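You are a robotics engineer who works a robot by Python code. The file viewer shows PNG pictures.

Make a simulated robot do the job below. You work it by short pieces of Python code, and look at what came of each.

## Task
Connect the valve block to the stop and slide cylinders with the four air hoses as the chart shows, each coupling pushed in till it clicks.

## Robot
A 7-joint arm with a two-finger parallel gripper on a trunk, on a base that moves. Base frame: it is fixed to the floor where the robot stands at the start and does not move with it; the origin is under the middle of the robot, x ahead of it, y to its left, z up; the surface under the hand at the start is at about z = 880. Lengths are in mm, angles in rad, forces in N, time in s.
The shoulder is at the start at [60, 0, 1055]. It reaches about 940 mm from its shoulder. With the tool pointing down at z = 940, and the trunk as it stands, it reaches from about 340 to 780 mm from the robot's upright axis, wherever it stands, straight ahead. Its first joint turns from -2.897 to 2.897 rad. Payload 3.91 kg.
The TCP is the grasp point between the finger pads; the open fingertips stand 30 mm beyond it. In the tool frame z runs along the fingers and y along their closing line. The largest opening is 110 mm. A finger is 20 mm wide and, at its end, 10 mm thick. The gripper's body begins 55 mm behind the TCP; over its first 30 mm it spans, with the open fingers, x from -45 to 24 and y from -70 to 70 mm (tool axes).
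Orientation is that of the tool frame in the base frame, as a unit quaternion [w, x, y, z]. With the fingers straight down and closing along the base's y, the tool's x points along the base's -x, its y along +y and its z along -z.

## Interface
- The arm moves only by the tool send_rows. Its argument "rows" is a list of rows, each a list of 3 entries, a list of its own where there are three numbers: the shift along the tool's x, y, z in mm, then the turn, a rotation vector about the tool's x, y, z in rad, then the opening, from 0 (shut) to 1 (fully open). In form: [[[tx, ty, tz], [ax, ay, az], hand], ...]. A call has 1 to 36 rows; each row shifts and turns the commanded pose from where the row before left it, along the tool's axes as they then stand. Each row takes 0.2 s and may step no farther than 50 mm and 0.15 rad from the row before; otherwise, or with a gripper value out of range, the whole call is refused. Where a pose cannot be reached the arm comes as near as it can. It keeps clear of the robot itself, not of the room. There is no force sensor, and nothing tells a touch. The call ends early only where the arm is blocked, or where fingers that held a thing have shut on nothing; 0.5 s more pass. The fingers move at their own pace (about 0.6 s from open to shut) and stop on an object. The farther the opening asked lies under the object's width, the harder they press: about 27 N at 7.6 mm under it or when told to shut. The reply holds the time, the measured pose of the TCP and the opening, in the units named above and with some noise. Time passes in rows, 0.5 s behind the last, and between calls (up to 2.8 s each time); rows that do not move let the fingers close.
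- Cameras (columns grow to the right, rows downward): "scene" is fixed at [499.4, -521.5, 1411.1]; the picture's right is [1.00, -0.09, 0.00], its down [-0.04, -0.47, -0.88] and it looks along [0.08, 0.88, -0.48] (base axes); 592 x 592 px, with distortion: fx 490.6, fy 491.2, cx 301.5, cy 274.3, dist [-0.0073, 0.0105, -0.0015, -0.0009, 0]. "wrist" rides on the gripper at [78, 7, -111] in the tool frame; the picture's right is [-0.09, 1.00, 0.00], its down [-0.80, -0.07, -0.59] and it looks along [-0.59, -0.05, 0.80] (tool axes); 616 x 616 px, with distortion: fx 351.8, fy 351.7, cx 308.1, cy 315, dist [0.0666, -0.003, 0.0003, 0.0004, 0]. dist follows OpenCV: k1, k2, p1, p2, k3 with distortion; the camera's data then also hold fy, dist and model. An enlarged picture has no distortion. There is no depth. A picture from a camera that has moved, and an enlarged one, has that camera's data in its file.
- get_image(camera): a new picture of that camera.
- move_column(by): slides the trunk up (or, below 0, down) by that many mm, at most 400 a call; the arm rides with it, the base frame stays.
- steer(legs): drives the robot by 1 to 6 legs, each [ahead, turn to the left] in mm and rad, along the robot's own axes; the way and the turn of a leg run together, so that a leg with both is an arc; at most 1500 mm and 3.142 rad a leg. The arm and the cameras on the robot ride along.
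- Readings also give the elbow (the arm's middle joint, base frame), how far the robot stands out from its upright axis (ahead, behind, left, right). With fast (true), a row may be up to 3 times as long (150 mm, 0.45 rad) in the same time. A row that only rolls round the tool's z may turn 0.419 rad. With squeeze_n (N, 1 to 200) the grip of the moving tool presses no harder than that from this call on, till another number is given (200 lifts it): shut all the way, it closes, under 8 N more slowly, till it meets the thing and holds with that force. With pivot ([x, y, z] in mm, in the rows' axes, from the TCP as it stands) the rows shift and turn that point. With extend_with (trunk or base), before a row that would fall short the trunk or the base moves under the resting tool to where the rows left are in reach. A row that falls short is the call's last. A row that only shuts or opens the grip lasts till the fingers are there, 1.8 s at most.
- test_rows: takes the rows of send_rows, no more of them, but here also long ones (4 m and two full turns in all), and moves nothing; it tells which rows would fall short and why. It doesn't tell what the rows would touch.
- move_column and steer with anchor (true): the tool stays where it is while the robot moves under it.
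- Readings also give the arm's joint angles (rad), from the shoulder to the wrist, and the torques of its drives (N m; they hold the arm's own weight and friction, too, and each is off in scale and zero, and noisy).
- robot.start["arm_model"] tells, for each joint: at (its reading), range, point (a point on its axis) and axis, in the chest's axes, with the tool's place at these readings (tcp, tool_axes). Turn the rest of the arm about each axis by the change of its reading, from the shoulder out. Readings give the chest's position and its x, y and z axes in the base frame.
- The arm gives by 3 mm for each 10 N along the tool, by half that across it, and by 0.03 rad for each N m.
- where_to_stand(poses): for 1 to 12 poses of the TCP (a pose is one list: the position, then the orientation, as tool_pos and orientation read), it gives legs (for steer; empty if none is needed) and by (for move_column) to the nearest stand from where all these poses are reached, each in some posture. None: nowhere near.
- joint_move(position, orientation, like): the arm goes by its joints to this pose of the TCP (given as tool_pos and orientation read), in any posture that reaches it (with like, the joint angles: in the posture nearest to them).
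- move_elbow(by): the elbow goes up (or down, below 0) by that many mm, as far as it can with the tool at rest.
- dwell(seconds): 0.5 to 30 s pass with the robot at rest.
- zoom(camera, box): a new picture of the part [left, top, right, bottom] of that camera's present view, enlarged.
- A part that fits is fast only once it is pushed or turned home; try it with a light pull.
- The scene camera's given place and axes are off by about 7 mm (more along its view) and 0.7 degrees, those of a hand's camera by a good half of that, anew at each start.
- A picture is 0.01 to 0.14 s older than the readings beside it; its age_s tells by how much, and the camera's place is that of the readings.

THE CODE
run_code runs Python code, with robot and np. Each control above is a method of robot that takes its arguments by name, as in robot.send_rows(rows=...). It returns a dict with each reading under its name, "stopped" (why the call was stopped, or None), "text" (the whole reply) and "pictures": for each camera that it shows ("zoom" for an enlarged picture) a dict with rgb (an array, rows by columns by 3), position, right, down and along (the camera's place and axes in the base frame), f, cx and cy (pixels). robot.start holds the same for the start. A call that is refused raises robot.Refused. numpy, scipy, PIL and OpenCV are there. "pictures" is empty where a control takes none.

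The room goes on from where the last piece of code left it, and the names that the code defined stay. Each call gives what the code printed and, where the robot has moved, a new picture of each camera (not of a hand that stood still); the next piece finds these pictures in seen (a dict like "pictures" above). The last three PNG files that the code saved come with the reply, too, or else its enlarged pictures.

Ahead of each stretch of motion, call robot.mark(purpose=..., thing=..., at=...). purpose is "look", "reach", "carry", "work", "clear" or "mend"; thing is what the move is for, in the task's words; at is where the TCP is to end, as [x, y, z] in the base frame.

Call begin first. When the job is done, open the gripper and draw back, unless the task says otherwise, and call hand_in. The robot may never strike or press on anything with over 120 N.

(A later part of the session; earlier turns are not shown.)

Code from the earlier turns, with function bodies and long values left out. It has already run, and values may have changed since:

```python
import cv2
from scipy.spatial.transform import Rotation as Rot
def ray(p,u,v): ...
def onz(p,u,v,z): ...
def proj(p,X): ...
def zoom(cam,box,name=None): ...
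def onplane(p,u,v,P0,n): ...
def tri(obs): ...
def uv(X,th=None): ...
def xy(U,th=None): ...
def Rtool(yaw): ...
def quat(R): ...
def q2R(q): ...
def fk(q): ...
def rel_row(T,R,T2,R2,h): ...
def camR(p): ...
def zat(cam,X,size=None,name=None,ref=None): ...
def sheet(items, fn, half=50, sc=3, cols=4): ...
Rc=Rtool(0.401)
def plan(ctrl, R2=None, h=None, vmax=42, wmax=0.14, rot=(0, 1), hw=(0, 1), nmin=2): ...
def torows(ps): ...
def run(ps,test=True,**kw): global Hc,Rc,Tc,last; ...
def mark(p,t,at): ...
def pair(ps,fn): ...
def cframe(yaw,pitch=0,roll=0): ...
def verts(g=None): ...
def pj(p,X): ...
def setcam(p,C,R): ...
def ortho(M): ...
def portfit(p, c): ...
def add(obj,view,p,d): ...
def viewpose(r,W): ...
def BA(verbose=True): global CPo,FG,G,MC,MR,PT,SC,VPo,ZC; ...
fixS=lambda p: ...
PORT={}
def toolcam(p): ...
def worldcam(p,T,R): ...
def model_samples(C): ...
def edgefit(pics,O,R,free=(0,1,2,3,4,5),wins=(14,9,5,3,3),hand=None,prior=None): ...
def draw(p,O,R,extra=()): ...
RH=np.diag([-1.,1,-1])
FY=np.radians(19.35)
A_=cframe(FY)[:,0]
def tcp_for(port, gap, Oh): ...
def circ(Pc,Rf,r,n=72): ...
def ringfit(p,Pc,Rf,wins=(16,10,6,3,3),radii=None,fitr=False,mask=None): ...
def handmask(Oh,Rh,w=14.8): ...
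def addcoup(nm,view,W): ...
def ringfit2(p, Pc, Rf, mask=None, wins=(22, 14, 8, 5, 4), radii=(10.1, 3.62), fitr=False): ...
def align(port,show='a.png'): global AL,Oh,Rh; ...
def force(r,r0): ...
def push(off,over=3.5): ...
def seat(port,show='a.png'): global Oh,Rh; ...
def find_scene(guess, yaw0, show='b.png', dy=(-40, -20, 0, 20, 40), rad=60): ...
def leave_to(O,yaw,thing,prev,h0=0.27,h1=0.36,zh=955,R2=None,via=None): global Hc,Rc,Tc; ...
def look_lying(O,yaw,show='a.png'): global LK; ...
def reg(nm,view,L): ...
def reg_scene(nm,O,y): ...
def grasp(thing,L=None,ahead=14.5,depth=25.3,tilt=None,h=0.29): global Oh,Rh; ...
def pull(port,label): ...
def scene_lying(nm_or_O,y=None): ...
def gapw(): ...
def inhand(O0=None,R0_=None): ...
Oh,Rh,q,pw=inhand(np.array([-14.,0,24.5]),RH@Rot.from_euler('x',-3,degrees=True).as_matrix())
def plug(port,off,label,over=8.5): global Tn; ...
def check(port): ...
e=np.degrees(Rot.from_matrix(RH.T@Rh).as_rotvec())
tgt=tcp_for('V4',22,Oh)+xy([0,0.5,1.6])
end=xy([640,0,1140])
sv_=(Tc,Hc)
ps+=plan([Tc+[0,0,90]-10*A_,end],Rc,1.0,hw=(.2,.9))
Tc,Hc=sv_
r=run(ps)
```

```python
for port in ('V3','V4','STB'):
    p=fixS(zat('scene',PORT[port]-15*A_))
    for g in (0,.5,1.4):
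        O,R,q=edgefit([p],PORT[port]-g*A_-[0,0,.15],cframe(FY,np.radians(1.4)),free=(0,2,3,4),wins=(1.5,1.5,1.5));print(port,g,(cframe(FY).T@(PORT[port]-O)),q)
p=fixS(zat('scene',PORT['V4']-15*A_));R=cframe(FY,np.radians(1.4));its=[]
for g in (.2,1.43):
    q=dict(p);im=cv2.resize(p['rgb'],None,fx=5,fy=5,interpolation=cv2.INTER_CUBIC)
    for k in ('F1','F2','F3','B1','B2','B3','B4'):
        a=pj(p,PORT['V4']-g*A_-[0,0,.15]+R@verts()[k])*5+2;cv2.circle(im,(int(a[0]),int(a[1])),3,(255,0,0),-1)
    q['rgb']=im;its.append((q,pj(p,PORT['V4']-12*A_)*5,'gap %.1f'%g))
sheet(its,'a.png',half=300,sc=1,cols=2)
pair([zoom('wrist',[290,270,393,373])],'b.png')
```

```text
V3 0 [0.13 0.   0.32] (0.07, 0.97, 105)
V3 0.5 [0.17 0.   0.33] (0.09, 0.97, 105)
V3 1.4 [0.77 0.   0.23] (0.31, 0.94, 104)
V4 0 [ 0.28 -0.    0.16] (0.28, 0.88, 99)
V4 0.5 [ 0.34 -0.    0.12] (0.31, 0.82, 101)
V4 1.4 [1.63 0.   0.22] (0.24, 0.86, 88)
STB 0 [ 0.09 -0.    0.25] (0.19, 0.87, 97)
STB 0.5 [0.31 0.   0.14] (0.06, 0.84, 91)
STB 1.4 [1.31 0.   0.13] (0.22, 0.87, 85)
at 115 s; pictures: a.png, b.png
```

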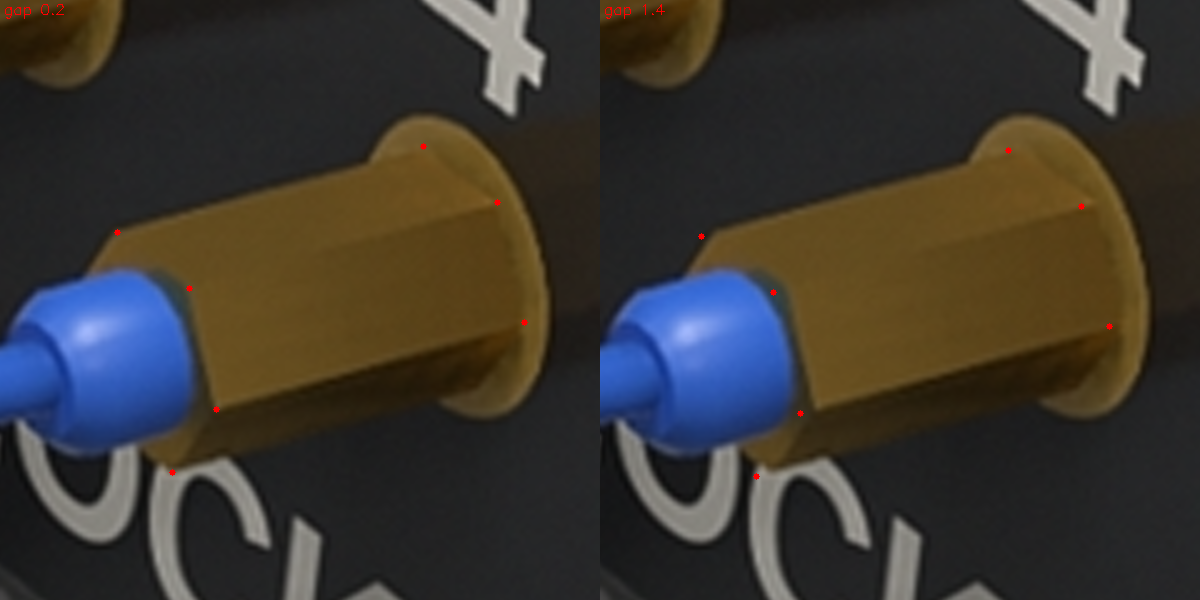

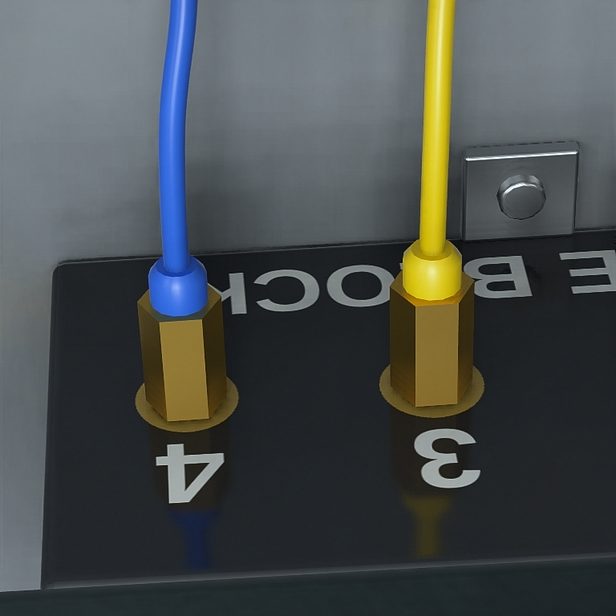

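Request:
hand_in()

```text
Handed in.
```

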